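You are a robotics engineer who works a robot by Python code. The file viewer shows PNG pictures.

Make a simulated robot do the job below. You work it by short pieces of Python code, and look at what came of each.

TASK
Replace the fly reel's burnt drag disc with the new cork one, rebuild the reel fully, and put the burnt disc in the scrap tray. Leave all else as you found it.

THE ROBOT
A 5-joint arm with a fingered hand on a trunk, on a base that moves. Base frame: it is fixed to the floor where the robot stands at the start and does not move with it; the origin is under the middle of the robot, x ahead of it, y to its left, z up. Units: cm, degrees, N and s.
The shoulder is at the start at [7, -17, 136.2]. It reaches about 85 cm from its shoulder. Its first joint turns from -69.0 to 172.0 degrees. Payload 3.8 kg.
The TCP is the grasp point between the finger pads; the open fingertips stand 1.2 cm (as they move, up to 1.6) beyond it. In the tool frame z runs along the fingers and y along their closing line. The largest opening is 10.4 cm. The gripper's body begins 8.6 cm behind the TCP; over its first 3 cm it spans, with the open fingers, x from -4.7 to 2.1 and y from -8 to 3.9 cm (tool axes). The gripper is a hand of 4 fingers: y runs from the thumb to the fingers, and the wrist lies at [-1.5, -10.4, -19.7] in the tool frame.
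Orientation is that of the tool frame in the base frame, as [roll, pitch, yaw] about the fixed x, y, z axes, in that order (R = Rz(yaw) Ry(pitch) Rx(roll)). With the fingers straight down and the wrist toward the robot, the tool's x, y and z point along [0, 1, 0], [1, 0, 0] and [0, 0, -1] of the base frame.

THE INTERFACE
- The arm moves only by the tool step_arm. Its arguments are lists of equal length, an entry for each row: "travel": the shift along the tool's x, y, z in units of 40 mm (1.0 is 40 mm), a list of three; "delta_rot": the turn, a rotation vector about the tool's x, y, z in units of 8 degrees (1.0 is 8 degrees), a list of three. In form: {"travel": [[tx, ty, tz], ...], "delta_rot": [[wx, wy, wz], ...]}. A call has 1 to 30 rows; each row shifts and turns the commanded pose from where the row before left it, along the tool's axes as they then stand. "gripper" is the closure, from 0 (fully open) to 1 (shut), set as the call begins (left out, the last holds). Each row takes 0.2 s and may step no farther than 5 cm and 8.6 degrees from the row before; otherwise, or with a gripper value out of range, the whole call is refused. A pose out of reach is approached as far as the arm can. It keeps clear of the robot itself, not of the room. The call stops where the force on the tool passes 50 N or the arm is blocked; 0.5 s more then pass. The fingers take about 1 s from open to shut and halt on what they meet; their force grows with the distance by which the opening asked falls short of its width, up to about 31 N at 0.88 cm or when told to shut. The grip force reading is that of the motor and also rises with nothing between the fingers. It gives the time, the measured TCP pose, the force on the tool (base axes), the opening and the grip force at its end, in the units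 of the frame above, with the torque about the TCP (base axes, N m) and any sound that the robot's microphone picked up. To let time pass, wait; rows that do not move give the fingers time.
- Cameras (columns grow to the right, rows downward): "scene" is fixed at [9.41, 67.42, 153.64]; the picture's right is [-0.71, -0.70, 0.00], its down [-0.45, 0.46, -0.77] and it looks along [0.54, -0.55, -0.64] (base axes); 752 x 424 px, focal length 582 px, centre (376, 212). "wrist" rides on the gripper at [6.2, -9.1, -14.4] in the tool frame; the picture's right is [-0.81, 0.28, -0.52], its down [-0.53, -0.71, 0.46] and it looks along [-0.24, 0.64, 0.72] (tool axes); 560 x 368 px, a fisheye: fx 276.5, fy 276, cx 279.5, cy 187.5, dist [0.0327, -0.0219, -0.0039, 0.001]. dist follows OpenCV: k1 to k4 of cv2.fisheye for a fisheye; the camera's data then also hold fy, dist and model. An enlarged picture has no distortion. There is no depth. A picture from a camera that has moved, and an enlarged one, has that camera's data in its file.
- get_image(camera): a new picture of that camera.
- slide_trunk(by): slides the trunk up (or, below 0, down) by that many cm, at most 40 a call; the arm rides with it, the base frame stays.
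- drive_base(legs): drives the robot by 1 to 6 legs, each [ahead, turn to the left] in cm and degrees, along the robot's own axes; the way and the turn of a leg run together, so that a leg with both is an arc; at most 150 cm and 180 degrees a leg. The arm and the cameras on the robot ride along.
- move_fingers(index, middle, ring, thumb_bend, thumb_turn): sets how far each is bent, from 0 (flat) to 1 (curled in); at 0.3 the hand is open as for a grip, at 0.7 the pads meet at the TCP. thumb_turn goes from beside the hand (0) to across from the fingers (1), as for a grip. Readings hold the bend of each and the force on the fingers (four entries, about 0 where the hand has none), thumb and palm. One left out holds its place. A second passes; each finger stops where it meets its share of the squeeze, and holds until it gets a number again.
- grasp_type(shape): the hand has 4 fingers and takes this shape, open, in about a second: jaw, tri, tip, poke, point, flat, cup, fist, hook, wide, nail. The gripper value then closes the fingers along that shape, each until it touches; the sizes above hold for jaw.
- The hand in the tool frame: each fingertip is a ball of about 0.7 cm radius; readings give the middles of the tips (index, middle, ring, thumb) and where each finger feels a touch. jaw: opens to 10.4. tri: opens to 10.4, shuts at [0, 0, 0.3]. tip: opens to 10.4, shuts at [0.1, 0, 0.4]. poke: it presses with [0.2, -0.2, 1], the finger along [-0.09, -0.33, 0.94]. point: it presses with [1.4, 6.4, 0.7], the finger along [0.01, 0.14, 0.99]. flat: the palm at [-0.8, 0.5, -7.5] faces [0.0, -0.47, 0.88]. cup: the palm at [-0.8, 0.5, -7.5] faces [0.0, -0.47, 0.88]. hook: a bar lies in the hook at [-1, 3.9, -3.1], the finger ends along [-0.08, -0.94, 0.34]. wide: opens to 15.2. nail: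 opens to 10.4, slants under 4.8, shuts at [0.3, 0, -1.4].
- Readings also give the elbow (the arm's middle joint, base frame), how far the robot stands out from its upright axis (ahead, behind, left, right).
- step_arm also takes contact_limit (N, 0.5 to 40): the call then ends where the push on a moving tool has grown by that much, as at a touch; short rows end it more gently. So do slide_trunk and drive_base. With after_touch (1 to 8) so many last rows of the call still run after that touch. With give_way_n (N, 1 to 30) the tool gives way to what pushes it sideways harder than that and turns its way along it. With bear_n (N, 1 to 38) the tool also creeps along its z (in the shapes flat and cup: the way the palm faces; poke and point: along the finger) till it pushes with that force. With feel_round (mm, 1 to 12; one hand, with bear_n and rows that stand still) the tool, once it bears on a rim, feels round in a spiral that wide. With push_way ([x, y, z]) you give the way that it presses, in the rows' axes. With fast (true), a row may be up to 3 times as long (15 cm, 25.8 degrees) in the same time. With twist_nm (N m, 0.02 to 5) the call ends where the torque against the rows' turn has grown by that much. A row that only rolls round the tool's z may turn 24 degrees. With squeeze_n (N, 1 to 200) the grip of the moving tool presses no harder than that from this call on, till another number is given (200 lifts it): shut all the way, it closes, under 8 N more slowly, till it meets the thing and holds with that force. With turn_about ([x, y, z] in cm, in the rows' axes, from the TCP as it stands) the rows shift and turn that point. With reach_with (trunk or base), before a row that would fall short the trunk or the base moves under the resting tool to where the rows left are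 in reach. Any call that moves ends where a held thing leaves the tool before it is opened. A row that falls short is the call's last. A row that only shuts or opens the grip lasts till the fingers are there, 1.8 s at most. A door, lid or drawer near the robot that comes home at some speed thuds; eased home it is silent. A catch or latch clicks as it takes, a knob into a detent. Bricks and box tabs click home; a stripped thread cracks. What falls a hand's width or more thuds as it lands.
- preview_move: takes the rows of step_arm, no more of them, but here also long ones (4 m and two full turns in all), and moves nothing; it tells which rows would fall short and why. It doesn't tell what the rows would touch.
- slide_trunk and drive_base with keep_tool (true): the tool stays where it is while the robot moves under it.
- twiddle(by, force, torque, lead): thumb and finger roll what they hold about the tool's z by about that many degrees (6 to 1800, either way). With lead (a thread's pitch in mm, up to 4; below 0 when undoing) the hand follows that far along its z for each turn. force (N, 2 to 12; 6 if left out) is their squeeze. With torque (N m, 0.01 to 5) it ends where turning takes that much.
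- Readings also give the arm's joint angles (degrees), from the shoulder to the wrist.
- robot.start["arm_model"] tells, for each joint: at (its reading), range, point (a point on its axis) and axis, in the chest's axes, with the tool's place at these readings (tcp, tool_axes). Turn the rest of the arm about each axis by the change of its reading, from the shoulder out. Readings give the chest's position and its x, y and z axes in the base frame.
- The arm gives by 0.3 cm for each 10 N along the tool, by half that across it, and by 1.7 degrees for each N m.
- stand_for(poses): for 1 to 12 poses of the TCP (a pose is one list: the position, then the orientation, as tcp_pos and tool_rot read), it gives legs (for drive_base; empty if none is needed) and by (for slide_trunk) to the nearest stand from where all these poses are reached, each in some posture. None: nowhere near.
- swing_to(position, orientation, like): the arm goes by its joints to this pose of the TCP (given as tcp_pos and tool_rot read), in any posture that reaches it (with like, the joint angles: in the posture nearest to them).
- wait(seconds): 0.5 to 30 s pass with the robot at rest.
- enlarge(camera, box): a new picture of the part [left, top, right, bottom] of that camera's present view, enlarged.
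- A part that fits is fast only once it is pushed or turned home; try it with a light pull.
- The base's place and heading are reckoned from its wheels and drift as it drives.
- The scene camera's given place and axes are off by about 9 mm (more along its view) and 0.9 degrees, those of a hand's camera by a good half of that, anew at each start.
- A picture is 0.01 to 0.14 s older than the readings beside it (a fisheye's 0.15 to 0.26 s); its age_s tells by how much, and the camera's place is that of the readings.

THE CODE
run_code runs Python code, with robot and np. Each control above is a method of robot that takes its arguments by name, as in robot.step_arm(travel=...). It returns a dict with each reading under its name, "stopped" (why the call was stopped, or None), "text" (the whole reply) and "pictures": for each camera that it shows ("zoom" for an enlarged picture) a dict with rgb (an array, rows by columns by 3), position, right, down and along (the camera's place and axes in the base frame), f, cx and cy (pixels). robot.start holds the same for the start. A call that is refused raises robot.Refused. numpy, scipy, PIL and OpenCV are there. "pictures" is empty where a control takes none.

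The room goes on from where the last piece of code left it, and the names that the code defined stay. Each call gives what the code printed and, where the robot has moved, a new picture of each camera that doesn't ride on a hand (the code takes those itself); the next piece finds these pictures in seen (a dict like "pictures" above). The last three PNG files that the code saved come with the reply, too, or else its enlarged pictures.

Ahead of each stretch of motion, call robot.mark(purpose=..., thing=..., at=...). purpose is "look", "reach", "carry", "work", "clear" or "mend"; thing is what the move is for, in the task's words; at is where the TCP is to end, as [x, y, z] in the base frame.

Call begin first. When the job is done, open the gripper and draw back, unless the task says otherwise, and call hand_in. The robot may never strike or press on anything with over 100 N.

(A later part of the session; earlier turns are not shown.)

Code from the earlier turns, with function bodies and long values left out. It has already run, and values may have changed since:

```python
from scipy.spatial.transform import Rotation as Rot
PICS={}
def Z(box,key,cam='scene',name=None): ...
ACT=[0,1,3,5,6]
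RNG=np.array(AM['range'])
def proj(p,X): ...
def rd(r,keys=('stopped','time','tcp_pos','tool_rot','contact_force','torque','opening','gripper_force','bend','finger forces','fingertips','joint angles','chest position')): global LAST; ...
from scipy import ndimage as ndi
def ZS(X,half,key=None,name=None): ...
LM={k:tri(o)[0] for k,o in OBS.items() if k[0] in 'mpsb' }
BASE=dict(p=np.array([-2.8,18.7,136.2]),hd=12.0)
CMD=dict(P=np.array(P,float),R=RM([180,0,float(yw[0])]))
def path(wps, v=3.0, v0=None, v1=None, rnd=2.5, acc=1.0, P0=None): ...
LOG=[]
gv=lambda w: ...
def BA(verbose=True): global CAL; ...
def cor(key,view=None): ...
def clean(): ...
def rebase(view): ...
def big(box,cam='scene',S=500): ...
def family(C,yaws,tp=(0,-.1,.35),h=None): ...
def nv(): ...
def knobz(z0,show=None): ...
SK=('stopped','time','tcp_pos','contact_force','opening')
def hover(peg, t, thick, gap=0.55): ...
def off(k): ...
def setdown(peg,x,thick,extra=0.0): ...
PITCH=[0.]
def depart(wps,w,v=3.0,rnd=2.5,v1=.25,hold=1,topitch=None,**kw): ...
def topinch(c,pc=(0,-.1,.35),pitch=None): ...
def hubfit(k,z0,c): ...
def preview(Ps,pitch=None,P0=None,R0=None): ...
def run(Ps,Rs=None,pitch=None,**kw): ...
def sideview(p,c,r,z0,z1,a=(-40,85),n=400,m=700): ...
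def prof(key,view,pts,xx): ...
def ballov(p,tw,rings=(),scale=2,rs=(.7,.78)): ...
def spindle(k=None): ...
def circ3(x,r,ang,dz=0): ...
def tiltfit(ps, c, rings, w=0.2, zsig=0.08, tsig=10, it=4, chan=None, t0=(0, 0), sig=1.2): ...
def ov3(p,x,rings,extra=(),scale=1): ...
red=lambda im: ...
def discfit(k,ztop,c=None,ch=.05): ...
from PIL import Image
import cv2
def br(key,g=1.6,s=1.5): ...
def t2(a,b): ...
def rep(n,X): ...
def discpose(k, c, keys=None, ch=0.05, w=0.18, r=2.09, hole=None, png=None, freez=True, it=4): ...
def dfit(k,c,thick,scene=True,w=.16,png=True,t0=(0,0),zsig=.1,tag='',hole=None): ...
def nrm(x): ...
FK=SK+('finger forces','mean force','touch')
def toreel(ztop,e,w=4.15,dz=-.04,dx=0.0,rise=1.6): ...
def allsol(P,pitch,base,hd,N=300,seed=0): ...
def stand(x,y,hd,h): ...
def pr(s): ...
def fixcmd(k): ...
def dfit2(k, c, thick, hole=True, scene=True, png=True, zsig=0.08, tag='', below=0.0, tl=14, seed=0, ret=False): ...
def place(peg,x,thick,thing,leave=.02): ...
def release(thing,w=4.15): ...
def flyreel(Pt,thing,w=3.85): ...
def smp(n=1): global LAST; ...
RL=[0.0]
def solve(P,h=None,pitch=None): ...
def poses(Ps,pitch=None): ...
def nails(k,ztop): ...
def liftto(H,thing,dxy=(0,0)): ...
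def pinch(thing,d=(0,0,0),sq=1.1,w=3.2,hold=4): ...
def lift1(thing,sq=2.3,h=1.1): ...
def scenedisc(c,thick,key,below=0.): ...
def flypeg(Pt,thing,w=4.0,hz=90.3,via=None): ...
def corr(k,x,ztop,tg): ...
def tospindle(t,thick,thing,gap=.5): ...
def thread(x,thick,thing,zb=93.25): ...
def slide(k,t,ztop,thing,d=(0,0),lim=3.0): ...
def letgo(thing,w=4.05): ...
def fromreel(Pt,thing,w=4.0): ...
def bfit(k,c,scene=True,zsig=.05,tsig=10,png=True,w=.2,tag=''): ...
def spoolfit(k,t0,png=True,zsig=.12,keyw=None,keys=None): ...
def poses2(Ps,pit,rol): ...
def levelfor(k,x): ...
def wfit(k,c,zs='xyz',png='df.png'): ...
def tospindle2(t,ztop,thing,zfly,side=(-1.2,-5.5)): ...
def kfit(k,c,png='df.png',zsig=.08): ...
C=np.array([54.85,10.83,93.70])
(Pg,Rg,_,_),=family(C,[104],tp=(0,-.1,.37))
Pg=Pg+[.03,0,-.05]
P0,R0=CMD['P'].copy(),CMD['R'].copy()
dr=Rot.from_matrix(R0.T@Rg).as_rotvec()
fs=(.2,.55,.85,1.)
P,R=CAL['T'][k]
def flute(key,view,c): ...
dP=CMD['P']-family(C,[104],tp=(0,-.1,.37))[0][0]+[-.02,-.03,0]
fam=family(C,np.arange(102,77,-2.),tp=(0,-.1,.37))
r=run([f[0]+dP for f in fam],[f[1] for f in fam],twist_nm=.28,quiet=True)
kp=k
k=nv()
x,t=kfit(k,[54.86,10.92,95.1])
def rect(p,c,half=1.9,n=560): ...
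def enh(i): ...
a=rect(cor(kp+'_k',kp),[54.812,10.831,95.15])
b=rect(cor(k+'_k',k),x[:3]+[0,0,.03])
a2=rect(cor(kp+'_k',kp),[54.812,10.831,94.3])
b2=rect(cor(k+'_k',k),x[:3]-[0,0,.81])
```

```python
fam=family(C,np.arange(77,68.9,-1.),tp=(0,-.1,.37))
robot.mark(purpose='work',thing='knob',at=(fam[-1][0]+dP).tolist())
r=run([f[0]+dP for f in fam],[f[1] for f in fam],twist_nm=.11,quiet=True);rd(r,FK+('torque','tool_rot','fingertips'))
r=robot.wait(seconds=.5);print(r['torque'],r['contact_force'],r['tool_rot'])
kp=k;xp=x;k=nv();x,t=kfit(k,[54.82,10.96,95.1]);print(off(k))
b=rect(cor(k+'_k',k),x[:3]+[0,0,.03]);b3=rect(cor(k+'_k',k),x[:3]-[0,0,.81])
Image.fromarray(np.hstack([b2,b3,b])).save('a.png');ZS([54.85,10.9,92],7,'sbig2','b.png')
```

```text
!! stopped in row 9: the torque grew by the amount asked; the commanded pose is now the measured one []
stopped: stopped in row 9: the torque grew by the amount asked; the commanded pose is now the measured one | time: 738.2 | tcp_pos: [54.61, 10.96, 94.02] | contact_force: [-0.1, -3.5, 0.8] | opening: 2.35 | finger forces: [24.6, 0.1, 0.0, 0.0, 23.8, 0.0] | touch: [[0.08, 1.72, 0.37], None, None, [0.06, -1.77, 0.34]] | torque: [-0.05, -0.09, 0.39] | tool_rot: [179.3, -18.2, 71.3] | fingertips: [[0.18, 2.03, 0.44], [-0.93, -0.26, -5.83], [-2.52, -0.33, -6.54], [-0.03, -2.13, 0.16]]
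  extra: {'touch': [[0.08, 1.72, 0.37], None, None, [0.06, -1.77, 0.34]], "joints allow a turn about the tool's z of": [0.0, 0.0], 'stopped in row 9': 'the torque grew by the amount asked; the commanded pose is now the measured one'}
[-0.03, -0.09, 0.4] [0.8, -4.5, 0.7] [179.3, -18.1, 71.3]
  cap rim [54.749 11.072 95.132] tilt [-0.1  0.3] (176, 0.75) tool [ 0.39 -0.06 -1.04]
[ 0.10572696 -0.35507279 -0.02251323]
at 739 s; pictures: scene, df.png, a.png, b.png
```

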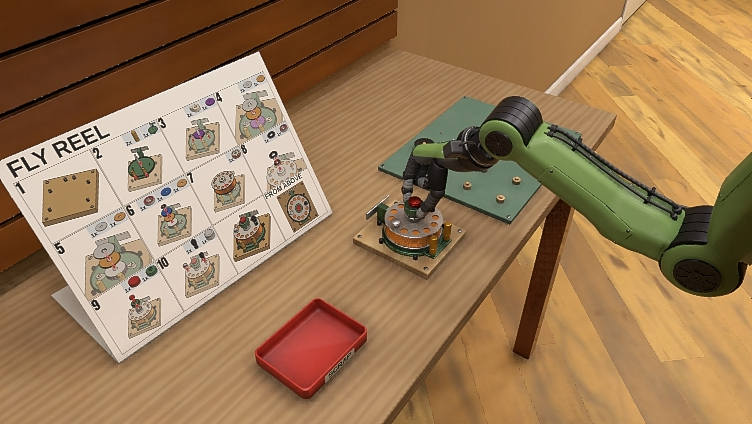

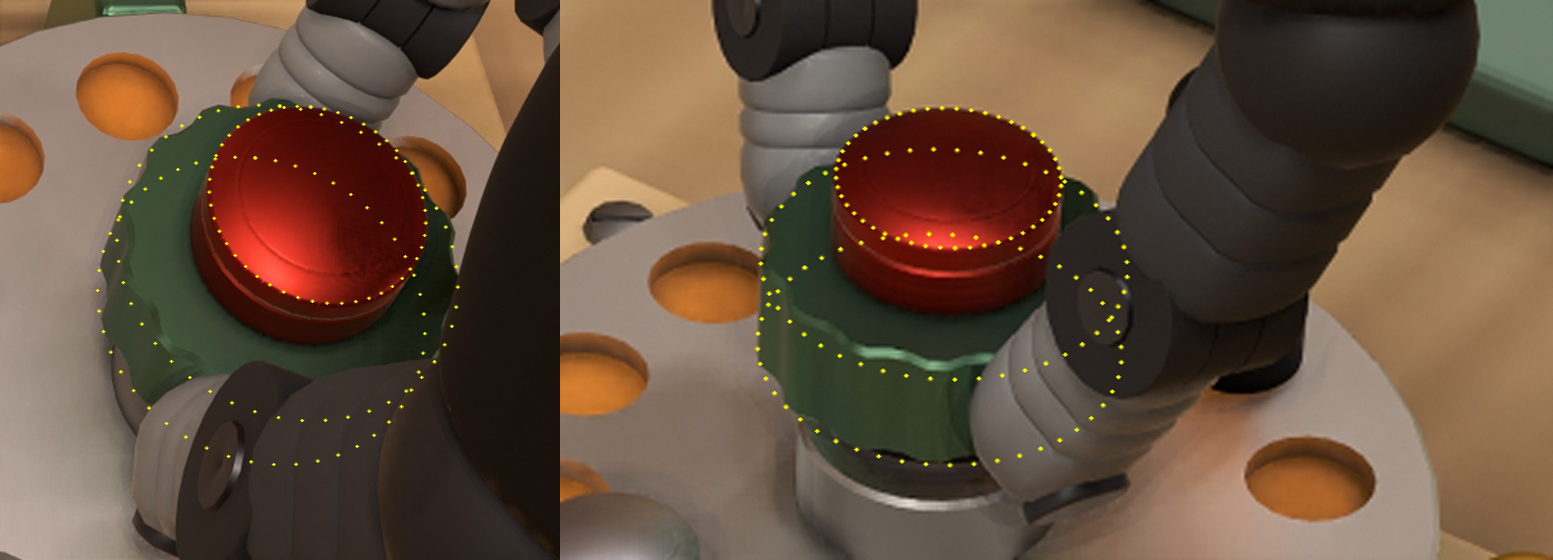

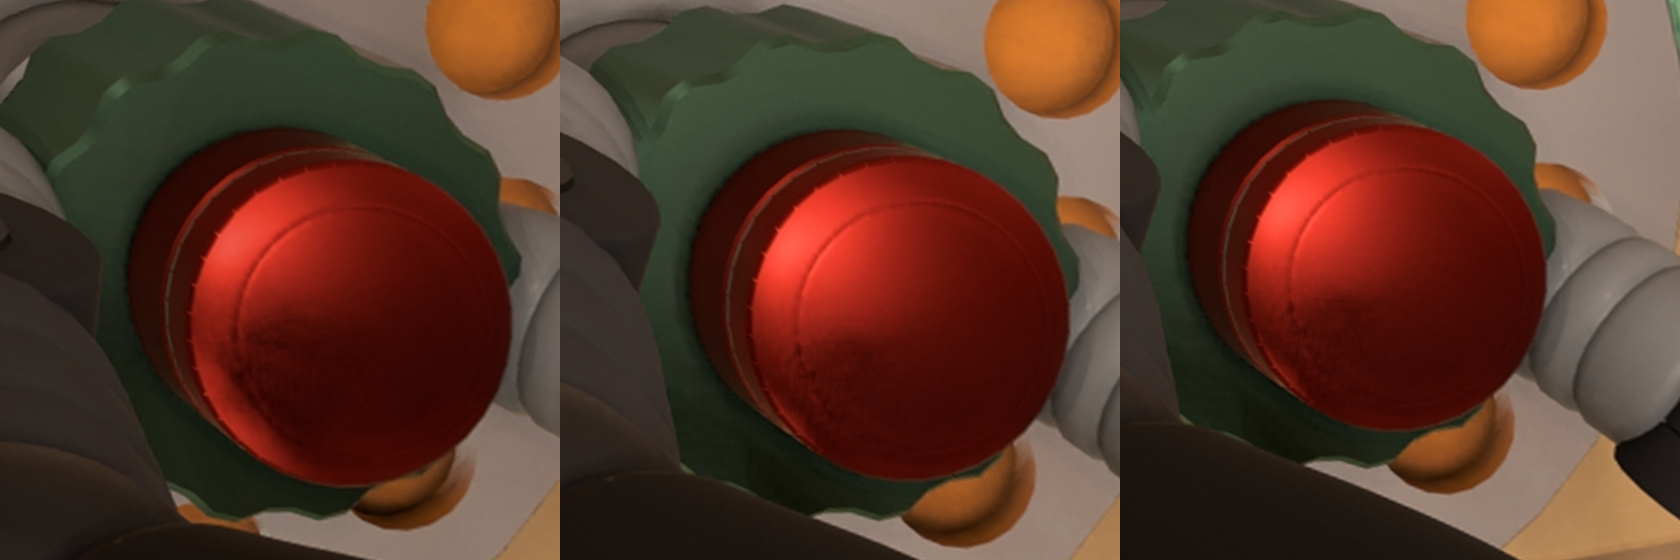

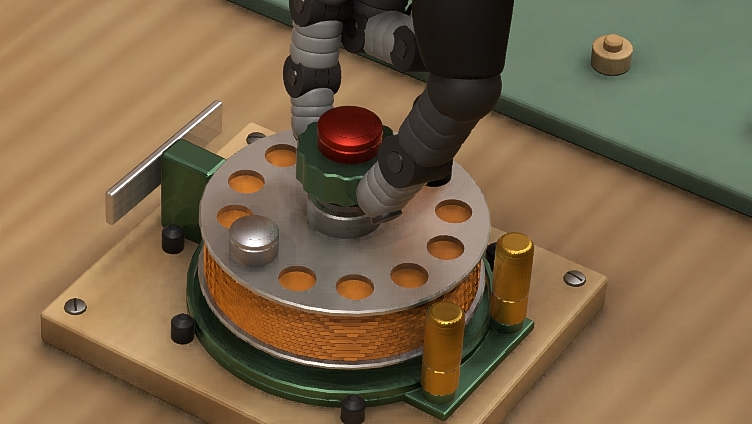

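```python
for i in range(3,20): print(i,LOG[i][2]['time'],LOG[i][2]['tcp_pos'],LOG[i][2]['tool_rot'],LOG[i][2]['shape'],LOG[i][2]['opening'],LOG[i][2]['torque'],LOG[i][2]['contact_force'],LOG[i][2]['finger forces'],LOG[i][2]['fingertips'][0],LOG[i][2]['fingertips'][3],(LOG[i][2]['stopped'] or '')[:30])
print([n for n in PICS][:70])
Z([122,288,166,330],'c9z','scene','c9z.png')
```

```text
3 22.9 [55.03, 10.81, 94.0] [-179.8, 0.0, 93.9] tip 2.95 [0.03, -0.03, -0.04] [-0.8, 0.7, -0.2] [5.7, 0.0, 0.0, 0.1, 6.2, 0.0] [-0.01, 2.09, 0.39] [-0.03, -2.44, 0.29] 
4 24.1 [54.77, 10.8, 93.98] [-179.8, 0.0, 93.9] tip 2.92 [0.02, -0.02, -0.01] [0.1, -0.1, -1.0] [5.6, 0.1, 0.1, 0.0, 5.8, 0.0] [-0.01, 2.09, 0.39] [-0.03, -2.44, 0.29] stopped in row 3: the force on
5 44.2 [54.88, 10.88, 95.41] [-179.9, 0.1, 93.9] tip 3.88 [-0.01, -0.02, -0.02] [1.6, 0.1, 0.5] [0.0, 0.0, 0.0, 0.1, 0.0, 0.0] [0.03, 2.74, 0.35] [-0.07, -2.82, 0.32] 
6 46.1 [54.88, 10.9, 95.4] [-179.9, 0.1, 93.9] tip 1.5 [0.02, -0.05, 0.0] [0.2, 1.1, 1.0] [6.4, 0.0, 0.0, 0.1, 6.3, 0.1] [0.04, 1.58, 0.4] [0.02, -1.51, 0.3] 
7 47.4 [54.96, 10.93, 96.01] [179.8, 0.1, 93.7] tip 1.33 [0.01, 0.01, -0.04] [0.1, -0.3, 4.0] [3.4, 0.0, 0.1, 0.0, 3.6, 0.1] [0.22, 0.89, 0.29] [0.12, -0.96, 0.11] stopped in row 4: the force on
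8 49.2 [55.04, 10.86, 93.7] [-179.9, -0.1, 93.9] tip 4.46 [-0.01, -0.04, 0.03] [-0.3, -0.1, -0.5] [0.0, 0.0, 0.0, 0.0, 0.0, 0.0] [-0.05, 2.87, 0.37] [-0.01, -2.98, 0.27] 
9 50.9 [55.03, 10.81, 93.74] [-179.9, 0.0, 93.8] tip 2.87 [0.01, 0.0, -0.06] [-1.3, 0.1, 0.8] [8.4, 0.0, 0.0, 0.0, 8.9, 0.1] [-0.06, 2.18, 0.44] [0.12, -2.33, 0.36] 
10 52.9 [54.97, 10.65, 94.06] [-179.8, 0.0, 93.8] tip 2.83 [0.0, 0.03, -0.04] [-0.3, -1.2, -4.8] [8.7, 0.1, 0.0, 0.0, 8.7, 0.0] [-0.06, 2.18, 0.44] [0.02, -2.22, 0.27] 
11 54.7 [54.88, 10.83, 93.72] [-179.9, -0.1, 93.9] tip 2.87 [-0.03, -0.04, -0.06] [1.6, -2.1, 0.3] [10.2, 0.0, 0.0, 0.0, 8.2, 0.0] [-0.06, 2.18, 0.44] [0.02, -2.22, 0.27] 
12 57.2 [54.8, 10.93, 95.41] [180.0, -0.1, 93.9] tip 6.04 [0.0, 0.03, 0.01] [-0.7, 0.2, 0.4] [0.1, 0.1, 0.1, 0.0, 0.1, 0.0] [-0.03, 3.68, 0.42] [-0.03, -3.79, 0.33] 
13 61.1 [54.81, 10.96, 95.04] [-179.9, -0.1, 93.9] nail 2.53 [-0.02, 0.0, 0.0] [-0.2, -0.3, 0.0] [0.0, 0.1, 0.1, 0.0, 0.1, 0.0] [0.23, 1.86, -1.47] [0.18, -2.06, -1.44] 
14 63.7 [54.91, 10.77, 93.53] [179.9, -0.3, 93.3] nail 2.52 [0.06, -0.03, 0.02] [-0.2, -0.3, 2.0] [1.4, 0.0, 0.0, 0.0, 0.1, 0.1] [0.17, 1.94, -1.41] [0.18, -2.06, -1.44] stopped in row 9: the force on
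15 65.6 [54.91, 10.77, 93.54] [179.9, -0.3, 93.3] nail 1.6 [0.0, -0.04, 0.0] [-0.1, 0.1, 3.1] [9.1, 0.1, 0.0, 0.0, 7.7, 0.0] [0.3, 1.57, -1.41] [0.27, -1.8, -1.58] 
16 66.9 [54.95, 10.59, 93.66] [-180.0, -0.2, 93.3] nail 1.5 [0.0, -0.03, 0.01] [0.3, 1.7, -2.6] [6.5, 0.0, 0.0, 0.0, 6.4, 0.1] [0.29, 1.48, -1.22] [0.27, -1.8, -1.58] 
17 68.2 [54.98, 10.65, 94.06] [-180.0, -0.2, 93.3] nail 1.46 [0.05, -0.01, -0.01] [-0.6, 0.7, -4.0] [6.7, 0.0, 0.1, 0.0, 6.6, 0.0] [0.29, 1.48, -1.22] [0.25, -1.74, -1.38] 
18 69.1 [54.93, 10.69, 94.03] [179.8, -0.3, 93.3] nail 1.53 [0.02, 0.02, -0.01] [0.4, -2.9, 4.4] [9.8, 0.0, 0.0, 0.0, 10.2, 0.0] [0.29, 1.48, -1.22] [0.22, -1.72, -1.53] 
19 92.9 [55.58, 7.04, 92.36] [180.0, 0.1, 87.4] nail 3.23 [0.01, -0.01, -0.01] [-0.1, 0.1, 0.3] [0.0, 0.1, 0.1, 0.1, 0.0, 0.1] [0.17, 2.28, -1.45] [0.18, -2.46, -1.49] 
['w0a', 'w0b', 'w0c', 's_mat', 's_reel', 's_tray', 's_new', 'w0new', 'w0reel', 's_top', 's_sp', 's0', 'w1', 'w1_m_nl', 'w1_m_fl', 'w1_m_fr', 'w1_m_nr', 'w1_p1', 'w1_p2', 'w1_p3', 'w1_p4', 'w1_p5', 'w1_p6', 'w1_p7', 'w1_p8', 'w1_s1', 'w1_s2', 'w1_b_nl', 'w1_b_nr', 'w1_b_fr', 'w1_b_fl', 'w1_p9', 'w1_new', 'w1_reel', 's_m_nl', 's_m_fl', 's_m_fr', 's_m_nr', 's_p1', 's_p2', 's_p3', 's_p4', 's_p5', 's_p6', 's_p7', 's_p8', 's_s1', 's_s2', 's_b_nl', 's_b_nr', 's_b_fr', 's_b_fl', 's_p9', 'w2', 'w2_m_fl', 'w2_m_fr', 'w2_p2', 'w2_p4', 'w2_p5', 'w2_p6', 'w2_p7', 'w2_p8', 'w2_s1', 'w2_b_nl', 'w2_b_nr', 'w2_b_fr', 'w2_b_fl', 'w2_p9', 'w2_new', 'w2_reel']
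at 739 s; pictures: c9z.png
```

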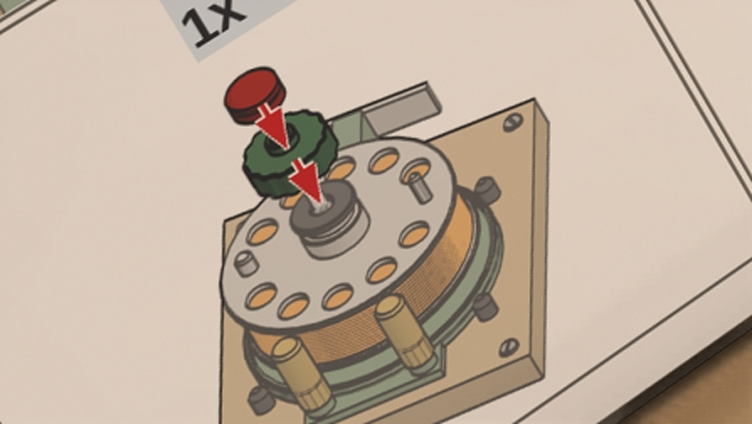

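```python
rebase(k);CMD['P']=CMD['P']+[.03,0,-.03]
P0,R0=CMD['P'].copy(),CMD['R'].copy()
robot.mark(purpose='clear',thing='knob',at=[54.95,10.85,96.7])
r=run([P0]*2,[R0]*2,gripper=gv(4.9),quiet=True);rd(r,SK+('torque','tool_rot'))
PITCH[0]=0.;RL[0]=0.
Pe=np.array([54.97,10.8,96.7]);fs=np.array([.1,.3,.55,.78,.93,1.]);g=np.array([.03,.17,.42,.7,.92,1.])
Ps=[P0+(Pe-P0)*f for f in fs];Re=poses([Pe])[0]
Rs=poses2(Ps,-18.2*(1-g),0.)
r=run(Ps,Rs,quiet=True);rd(r,SK+('tool_rot',))
robot.mark(purpose='reach',thing='red cap',at=[54.95,10.75,93.8])
r=robot.grasp_type(shape='nail');rd(r,SK+('fingertips',))
k=nv();x,t=kfit(k,[54.85,10.92,95.12]);print(off(k))
print(PICS['s_top']['rgb'].shape,PICS['s_top']['f'],PICS['s_top']['cx'],PICS['s_top']['cy'])
ZS([54.85,10.9,94.3],2.6,'sfl2')
a=rect(cor('s_top'),[54.85,10.85,94.3],3);b=rect(cor('sfl2'),[54.85,10.85,94.3],3);Image.fromarray(np.hstack([a,b])).save('a.png')
```

```text
stopped: None | time: 740.8 | tcp_pos: [54.82, 11.15, 93.98] | contact_force: [-0.2, -1.0, -0.4] | opening: 4.96 | torque: [0.01, -0.01, 0.02] | tool_rot: [179.3, -18.0, 71.3]
  extra: {'mean force': [0.32, -1.75, 0.31], "joints allow a turn about the tool's z of": [0.0, 0.0]}
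stopped: None | time: 742.5 | tcp_pos: [55.01, 10.74, 96.73] | contact_force: [0.1, 0.1, -0.2] | opening: 4.96 | tool_rot: [-179.6, -0.2, 93.1]
  extra: {"joints allow a turn about the tool's z of": [0.0, 0.0]}
stopped: None | time: 743.4 | tcp_pos: [54.96, 10.76, 96.93] | contact_force: [-0.6, 0.6, 0.6] | opening: 10.12 | fingertips: [[0.02, 5.6, 0.32], [-0.91, -0.42, -4.73], [-2.49, -0.72, -5.5], [-0.04, -5.92, 0.16]]
  cap rim [54.753 11.042 95.112] tilt [-0.1  0.1] (179, 0.84) tool [ 0.33 -0.2   1.61]
[-0.00797083  0.08064408 -0.02182349]
(424, 752, 3) 6860.1 -71.6 282.7
at 743 s; pictures: scene, df.png, a.png
```

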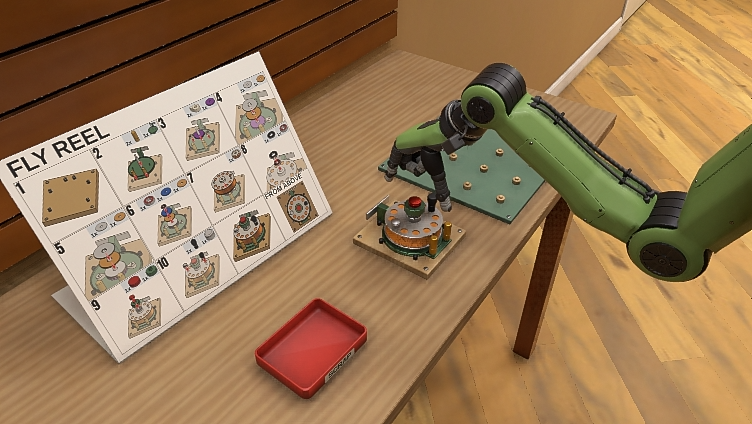

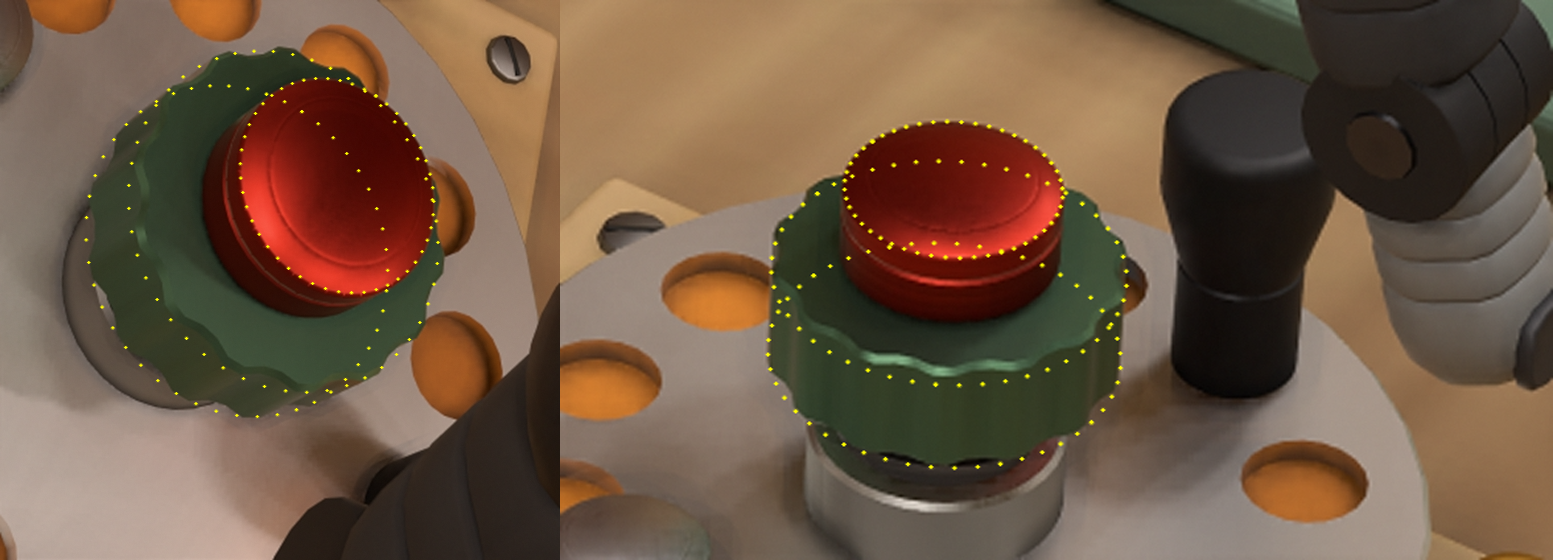

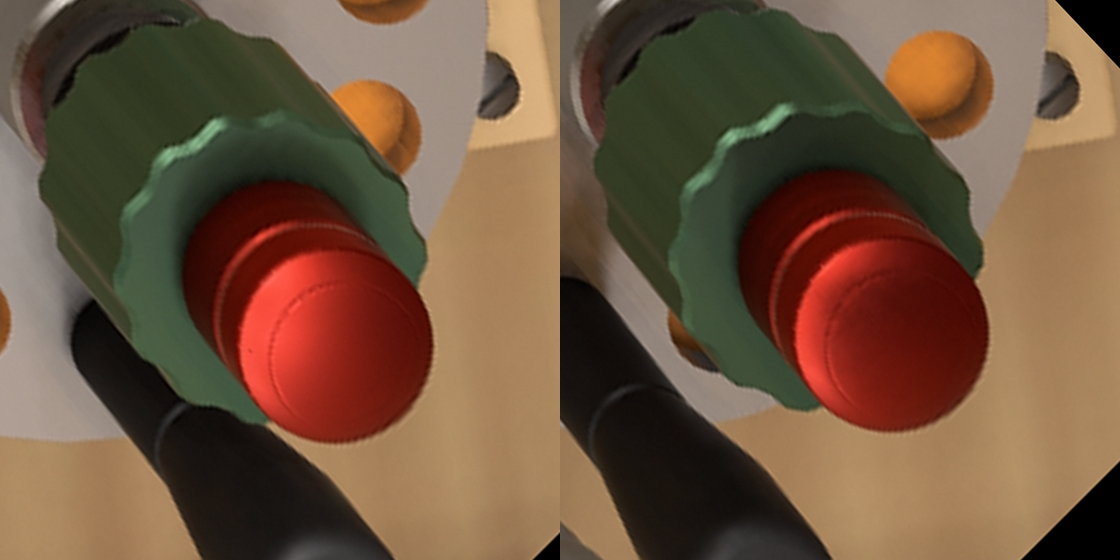

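```python
rebase(k);CMD['P']=CMD['P']+[.03,.02,-.04];P0=CMD['P'].copy()
Pt=topinch([54.755,11.04,94.63],[.14,-.15,-.78])+[.04,.02,-.04];print(Pt)
robot.mark(purpose='reach',thing='red cap',at=Pt.tolist())
zs=[96.6,96.3,95.9,95.4,94.85,94.35,94.0,Pt[2]];fs=[.2,.45,.7,.9,1,1,1,1]
r=run([np.r_[P0[:2]+(Pt-P0)[:2]*f,z] for f,z in zip(fs,zs)],hold=3,gripper=gv(2.5),quiet=True);rd(r,FK+('fingertips',))
k=nv();x,t=kfit(k,[54.755,11.04,95.12]);print(off(k))
def ticks(k,x):
    p=cor(k+'_k',k);g=np.log(cv2.GaussianBlur(p['rgb'].astype(np.float32),(0,0),.8).sum(2)+20)
    b=np.degrees(np.arctan2(*(p['position']-x[:3])[1::-1]));A=b+np.arange(-50,50,.1);best=[]
    for dz in np.arange(-.08,.05,.01):
        uv=proj(p,np.c_[x[0]+1.03*np.cos(np.radians(A)),x[1]+1.03*np.sin(np.radians(A)),np.full(len(A),x[2]+dz)])
        v=ndi.map_coordinates(g,uv.T[::-1],order=1);v=v-ndi.gaussian_filter1d(v,30)
        z=sum(v*np.exp(1j*np.radians(A)*36))/len(A);best.append((abs(z),np.degrees(np.angle(z))/36%10))
    return np.round(max(best),3)
print('ticks',ticks(k,x));kc0,xc0=k,x
```

```text
[54.95474952 10.9312363  93.81      ]
stopped: None | time: 745.7 | tcp_pos: [54.98, 10.89, 93.9] | contact_force: [0.7, -0.2, -0.3] | opening: 2.52 | finger forces: [0.0, 0.1, 0.0, 0.0, 0.0, 0.0] | mean force: [0.02, -0.02, -0.07] | fingertips: [[0.21, 1.85, -1.44], [-0.91, -0.42, -4.73], [-2.49, -0.72, -5.5], [0.17, -2.04, -1.55]]
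  extra: {'mean force': [0.02, -0.02, -0.07], "joints allow a turn about the tool's z of": [0.0, 0.0]}
  cap rim [54.764 11.049 95.103] tilt [-0.9  0.9] (165, 0.74) tool [ 0.15 -0.17 -1.27]
[ 0.00216047  0.01938811 -0.02568336]
ticks [0.032 6.581]
at 746 s; pictures: scene, df.png
```

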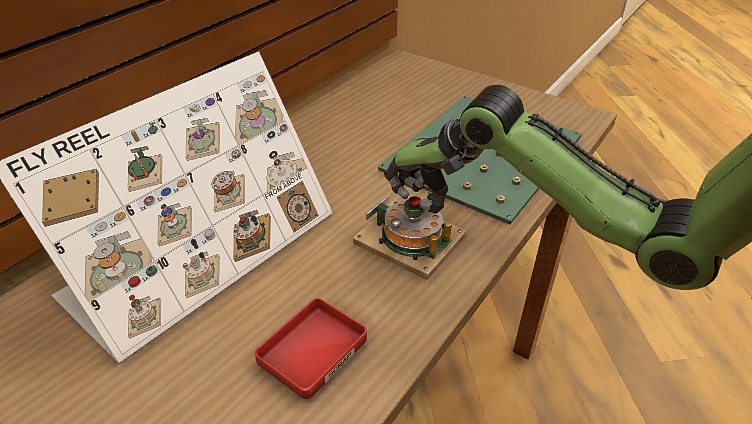

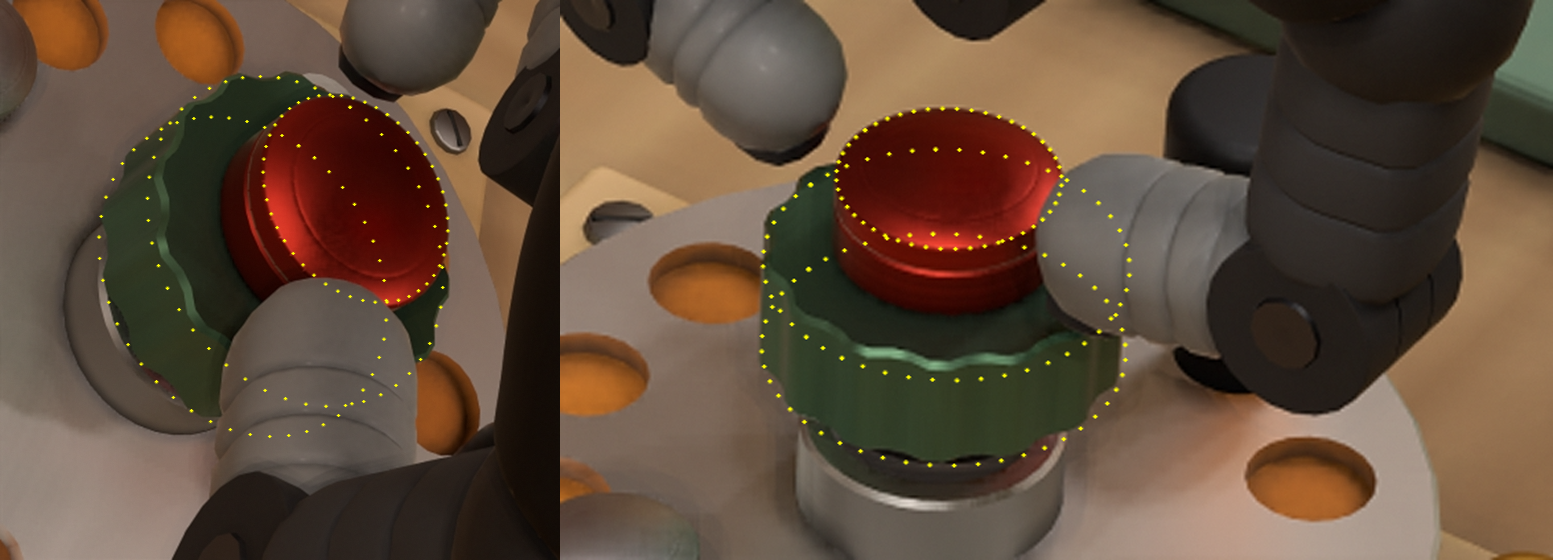

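```python
robot.mark(purpose='work',thing='red cap',at=CMD['P'].tolist())
r=robot.twiddle(by=90,force=8,torque=.08)
print('\n'.join(l for l in r['text'].split('\n') if not l.startswith(('chest','elbow','stands','trunk','robot x','bend','joint'))))
k=nv();x,t=kfit(k,[54.755,11.04,95.12]);print(off(k));print('ticks',ticks(k,x))
```

```text
time: 751.0
tcp_pos: [54.99, 10.9, 93.91]
tool_rot: [179.7, -0.1, 93.9]
contact_force: [0.1, 0.5, -0.3]
mean force: [0.08, -0.14, 1.51]
torque: [0.0, 0.01, -0.02]
opening: 2.23
gripper_force: 0.0
shape: nail
finger forces: [0.1, 0.0, 0.0, 0.0, 0.1, 0.1]
fingertips: [[0.18, 2.0, -1.31], [-0.92, -0.37, -5.21], [-2.57, -0.69, -5.86], [0.42, -2.01, -1.39]]
fingers rolled: 30.0
strokes: 1
stopped: the twist at the wrist rose to the torque asked for
  cap rim [54.761 11.054 95.109] tilt [-0.6  0.6] (150, 0.78) tool [ 0.16 -0.17 -1.27]
[ 0.00300483  0.02288683 -0.0308919 ]
ticks [0.017 0.271]
at 751 s; pictures: scene, df.png
```

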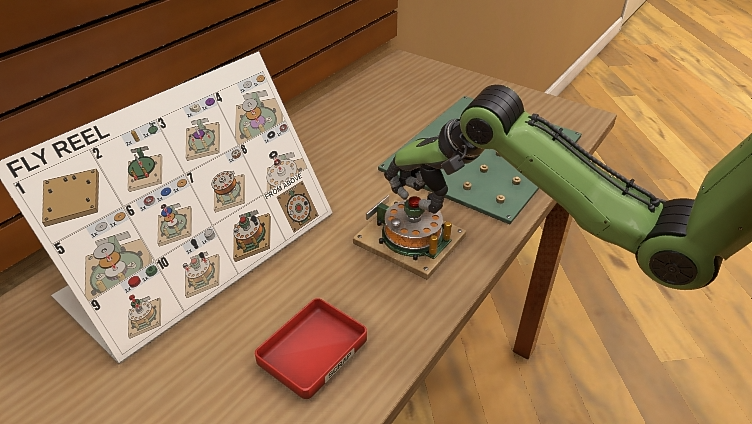

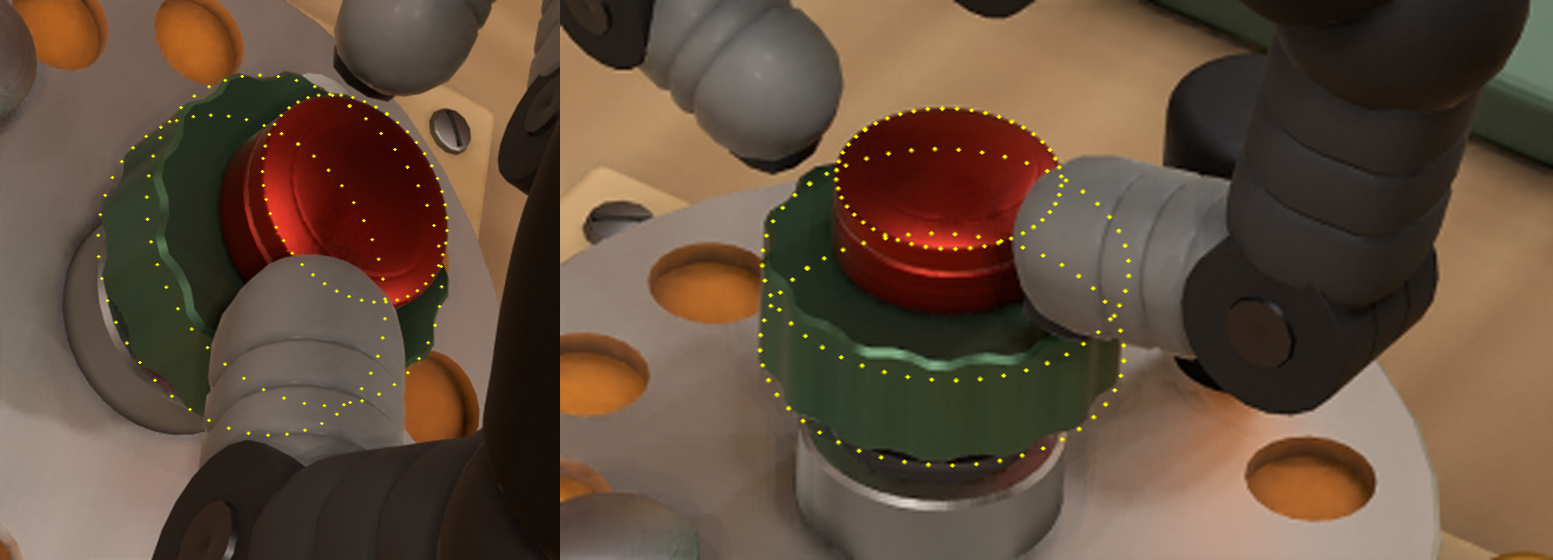

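```python
rebase(k);CMD['P']=CMD['P']+[.03,.02,-.04];P0=CMD['P'].copy()
TD=np.array([.07,-.11,-.93]);PITCH[0]=-3.9
Pt=topinch([*LM['p6'][:2],88.17],TD)+[.06,.01,-.07];print(Pt)
Ps=path([np.r_[P0[:2],96.2],[P0[0]+4.5,P0[1]-6,96.0],np.r_[Pt[:2],90.3],Pt],v=3.0,v0=.35,v1=.12,rnd=[1.0,4,1.8],acc=.5)
s=np.r_[0,np.cumsum(np.linalg.norm(np.diff(Ps,axis=0),axis=1))];f=np.clip((s-3)/18,0,1);f=f*f*(3-2*f)
print(Ps.round(1).tolist())
robot.mark(purpose='reach',thing='burnt disc',at=Pt.tolist())
r=run(Ps,poses2(Ps,-3.9*f,0.),hold=3,gripper=gv(4.05),quiet=True);rd(r,FK)
k=nv();print(off(k));x,t=dfit2(k,[*LM['p6'][:2],88.17],.26,tl=4,zsig=.05)
ZS([54.85,10.9,92],7,'sbig3','b.png')
```

```text
[ 71.37337116 -10.86414194  87.16739255]
[[55.0, 10.9, 94.4], [55.0, 10.9, 95.5], [55.7, 9.9, 96.2], [56.9, 8.3, 96.1], [58.4, 6.4, 96.0], [60.1, 4.1, 95.6], [61.8, 1.9, 94.9], [63.4, -0.3, 94.1], [65.1, -2.6, 93.3], [66.8, -4.8, 92.5], [68.4, -6.9, 91.7], [69.8, -8.8, 91.0], [70.9, -10.3, 90.3], [71.3, -10.8, 89.0], [71.4, -10.9, 87.9], [71.4, -10.9, 87.3], [71.4, -10.9, 87.2]]
stopped: None | time: 755.2 | tcp_pos: [71.37, -10.67, 87.27] | contact_force: [-0.4, -0.7, 0.1] | opening: 4.1 | finger forces: [0.0, 0.0, 0.1, 0.1, 0.0, 0.0] | mean force: [-0.32, 0.03, -0.04]
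  extra: {'mean force': [-0.32, 0.03, -0.04], "joints allow a turn about the tool's z of": [0.0, 0.0]}
[ 0.12058173 -0.1308691  -0.10251556]
  disc top [ 71.186 -10.851  88.156] tilt [-0.5  0.1] score [np.float64(0.64), np.float64(0.64), np.float64(0.64), np.float64(0.64)] tool [-0.08 -0.   -0.89] n_tool [ 0.07 -0.01 -1.  ]
at 755 s; pictures: scene, df.png, b.png
```

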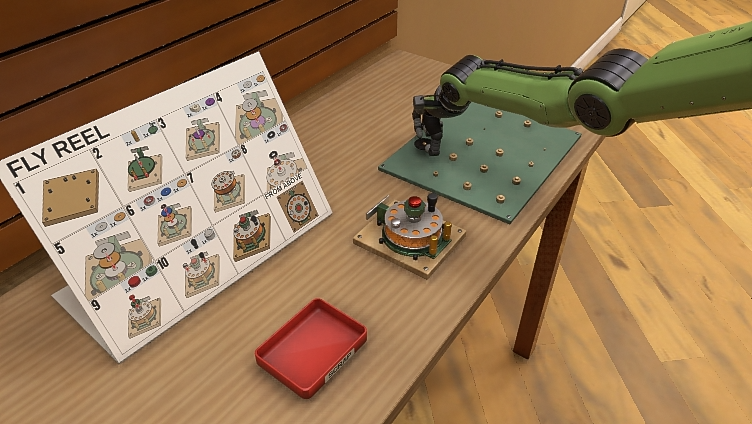

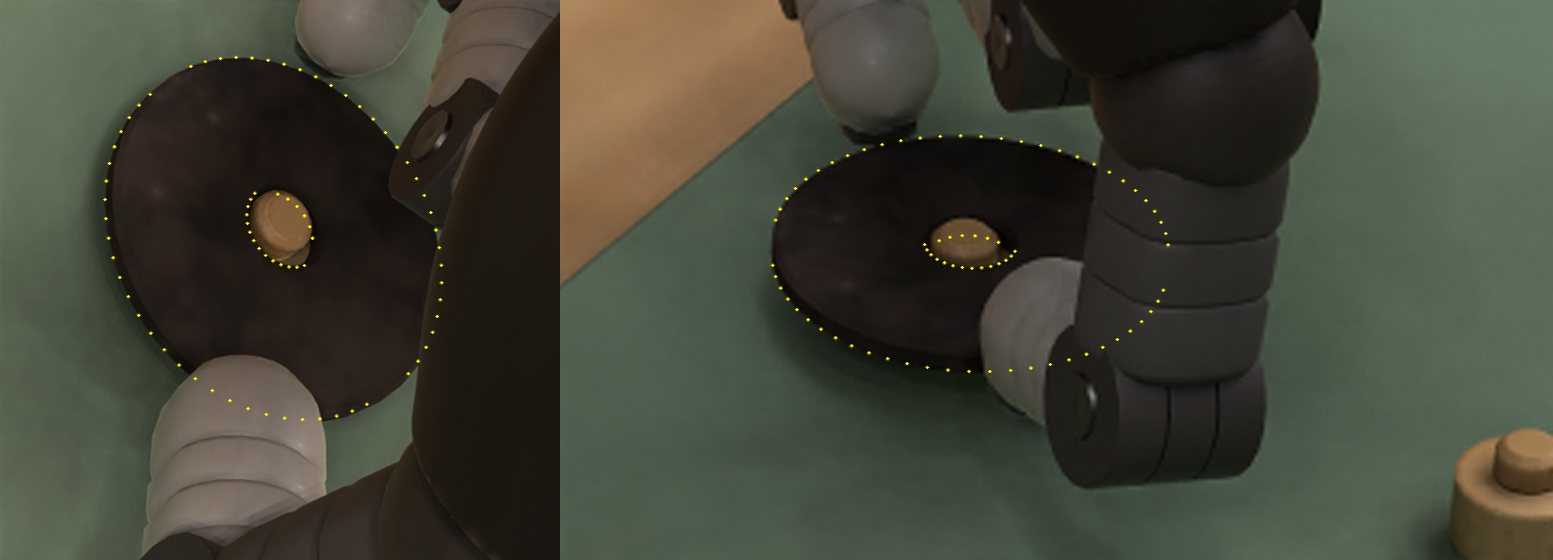

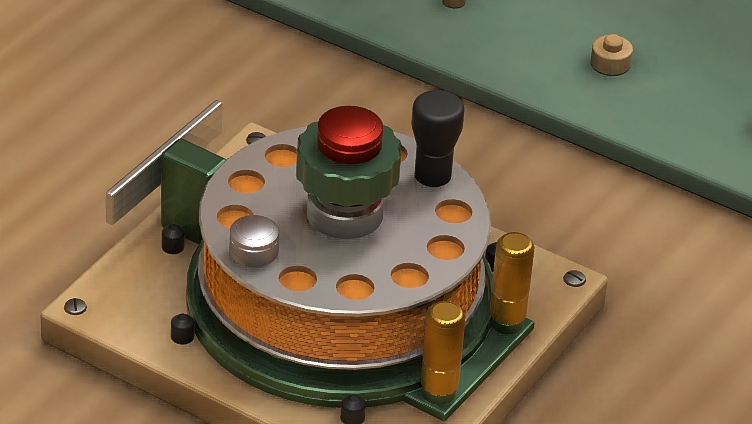

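```python
d=corr(k,x,88.16,TD)
ok=pinch('burnt disc',d,sq=1.3,w=3.2,hold=4)
if ok: lift1('burnt disc',sq=2.8,h=1.1)
k=nv();print(off(k));P,R=CAL['T'][k];x,t=dfit2(k,P+R@TD,.26,tl=12,zsig=.08)
```

```text
corr [ 0.018 -0.177 -0.043]
stopped: None | time: 756.4 | tcp_pos: [71.42, -10.93, 87.17] | contact_force: [0.2, 0.8, 0.0] | opening: 3.5 | finger forces: [1.2, 0.1, 0.0, 0.0, 1.2, 0.1] | mean force: [-0.11, 0.21, 0.01] | touch: [[-0.2, 2.0, -0.82], None, None, [-0.18, -2.11, -0.68]] | gripper_force: 1.0
  extra: {'mean force': [-0.11, 0.21, 0.01], 'touch': [[-0.2, 2.0, -0.82], None, None, [-0.18, -2.11, -0.68]], "joints allow a turn about the tool's z of": [0.0, 0.0]}
stopped: None | time: 758.7 | tcp_pos: [71.33, -11.03, 88.35] | contact_force: [0.1, -0.9, -0.2] | opening: 3.5 | finger forces: [2.3, 0.0, 0.1, 0.0, 2.2, 0.0] | mean force: [0.15, 0.07, 0.12] | touch: [[-0.29, 2.04, -0.81], None, None, [-0.24, -2.09, -0.69]] | gripper_force: 3.4
  extra: {'mean force': [0.15, 0.07, 0.12], 'touch': [[-0.29, 2.04, -0.81], None, None, [-0.24, -2.09, -0.69]], "joints allow a turn about the tool's z of": [0.0, 0.0]}
[ 0.10370911 -0.08311886 -0.13724825]
  disc top [ 71.177 -10.942  89.245] tilt [-0.7  0.7] score [np.float64(0.75), np.float64(0.75), np.float64(0.75), np.float64(0.75)] tool [ 0.01 -0.11 -0.88] n_tool [ 0.08  0.   -1.  ]
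at 759 s; pictures: scene, df.png
```

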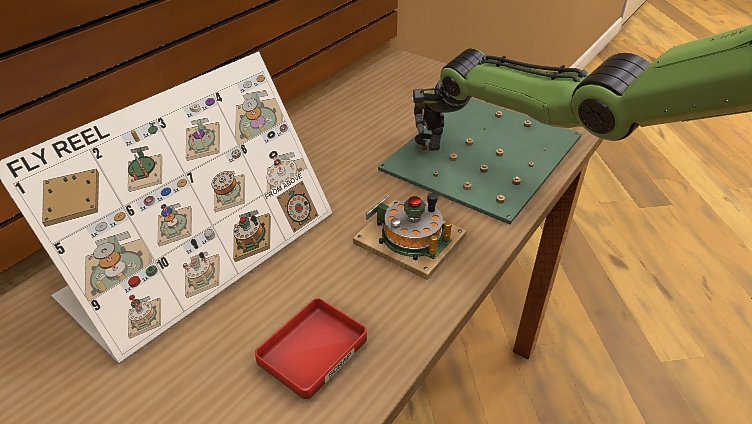

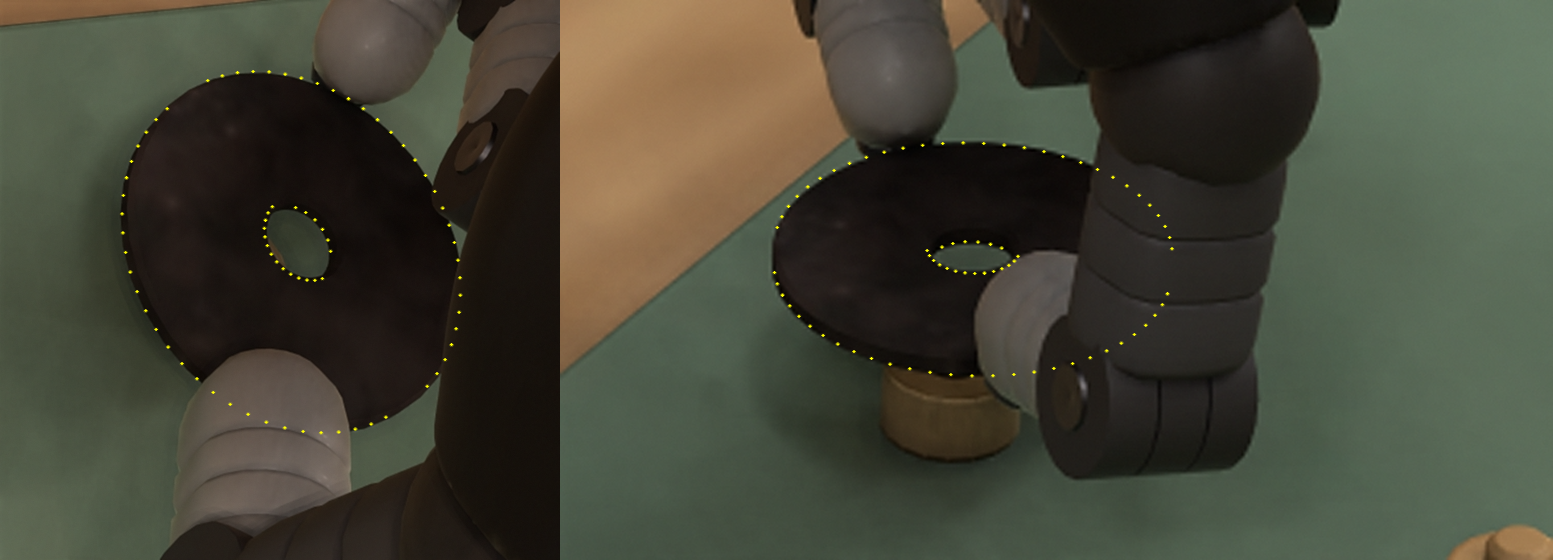

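```python
p=ZS([49.5,37.6,87.8],9,'stray2','tr.png')
im=rect(cor('stray2'),[49.5,37.6,88.6],9,720)
for g in range(-8,9,2):
    u=int(360+g*40);cv2.line(im,(u,0),(u,719),(255,255,255),1);cv2.line(im,(0,u),(719,u),(255,255,255),1)
Image.fromarray(im).save('a.png')
hd0=BASE['hd']
for hd in (26,28,30,33,36,40):
    BASE['hd']=hd
    for pt in (-3.9,5,12):
        Q,yw,e=solve([[49.5,37.6,88.2],[49.5,37.6,97.5]],pitch=pt);print(hd,pt,yw.round(0),Q[0].round(0),Q[1].round(0),e.round(3))
BASE['hd']=hd0;print(RNG[ACT])
```

```text
26 -3.9 [126. 129.] [ 13. -10.  90. -67. -10.] [ 17. -11. 103. -85. -11.] [0. 0.]
26 5 [140. 142.] [ 13. -11.  90. -67. -26.] [ 18. -12. 103. -85. -28.] [0. 0.]
26 12 [149. 152.] [ 12. -12.  91. -66. -38.] [ 17. -13. 104. -84. -40.] [0. 0.]
28 -3.9 [125. 127.] [ 12.  -8.  92. -67.  -7.] [ 17.  -9. 105. -85.  -8.] [0. 0.]
28 5 [138. 141.] [ 12.  -9.  92. -68. -23.] [ 17. -10. 104. -85. -24.] [0. 0.]
28 12 [148. 150.] [ 11. -10.  92. -66. -35.] [ 16. -11. 105. -84. -37.] [0. 0.]
30 -3.9 [124. 125.] [ 11.  -6.  93. -68.  -3.] [ 16.  -7. 106. -86.  -4.] [0. 0.]
30 5 [137. 139.] [ 11.  -7.  93. -68. -20.] [ 16.  -8. 106. -86. -21.] [0. 0.]
30 12 [147. 149.] [ 10.  -8.  94. -66. -32.] [ 15.  -9. 107. -84. -33.] [0. 0.]
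33 -3.9 [122. 123.] [ 10.  -3.  96. -68.   2.] [ 14.  -3. 109. -86.   1.] [0. 0.]
33 5 [135. 136.] [ 10.  -4.  95. -68. -15.] [ 15.  -4. 108. -86. -15.] [0. 0.]
33 12 [145. 146.] [  9.  -5.  96. -67. -27.] [ 14.  -5. 109. -85. -28.] [0. 0.]
36 -3.9 [120. 120.] [  8.   0.  98. -68.   7.] [ 13.   1. 111. -87.   7.] [0. 0.]
36 5 [133. 134.] [  9.  -1.  97. -69.  -9.] [ 14.  -1. 110. -87.  -9.] [0. 0.]
36 12 [143. 144.] [  8.  -2.  98. -67. -22.] [ 13.  -2. 111. -85. -22.] [0. 0.]
40 -3.9 [118. 116.] [  6.   5. 100. -69.  15.] [ 11.   6. 113. -88.  16.] [0. 0.]
40 5 [131. 130.] [  6.   4. 100. -69.  -2.] [ 12.   4. 113. -88.  -1.] [0. 0.]
40 12 [141. 141.] [  6.   3. 100. -68. -15.] [ 11.   3. 113. -86. -14.] [0. 0.]
[[ -66.  170.]
 [ -23.  147.]
 [   2.  144.]
 [-115.  115.]
 [-172.  172.]]
at 759 s; pictures: tr.png, a.png
```

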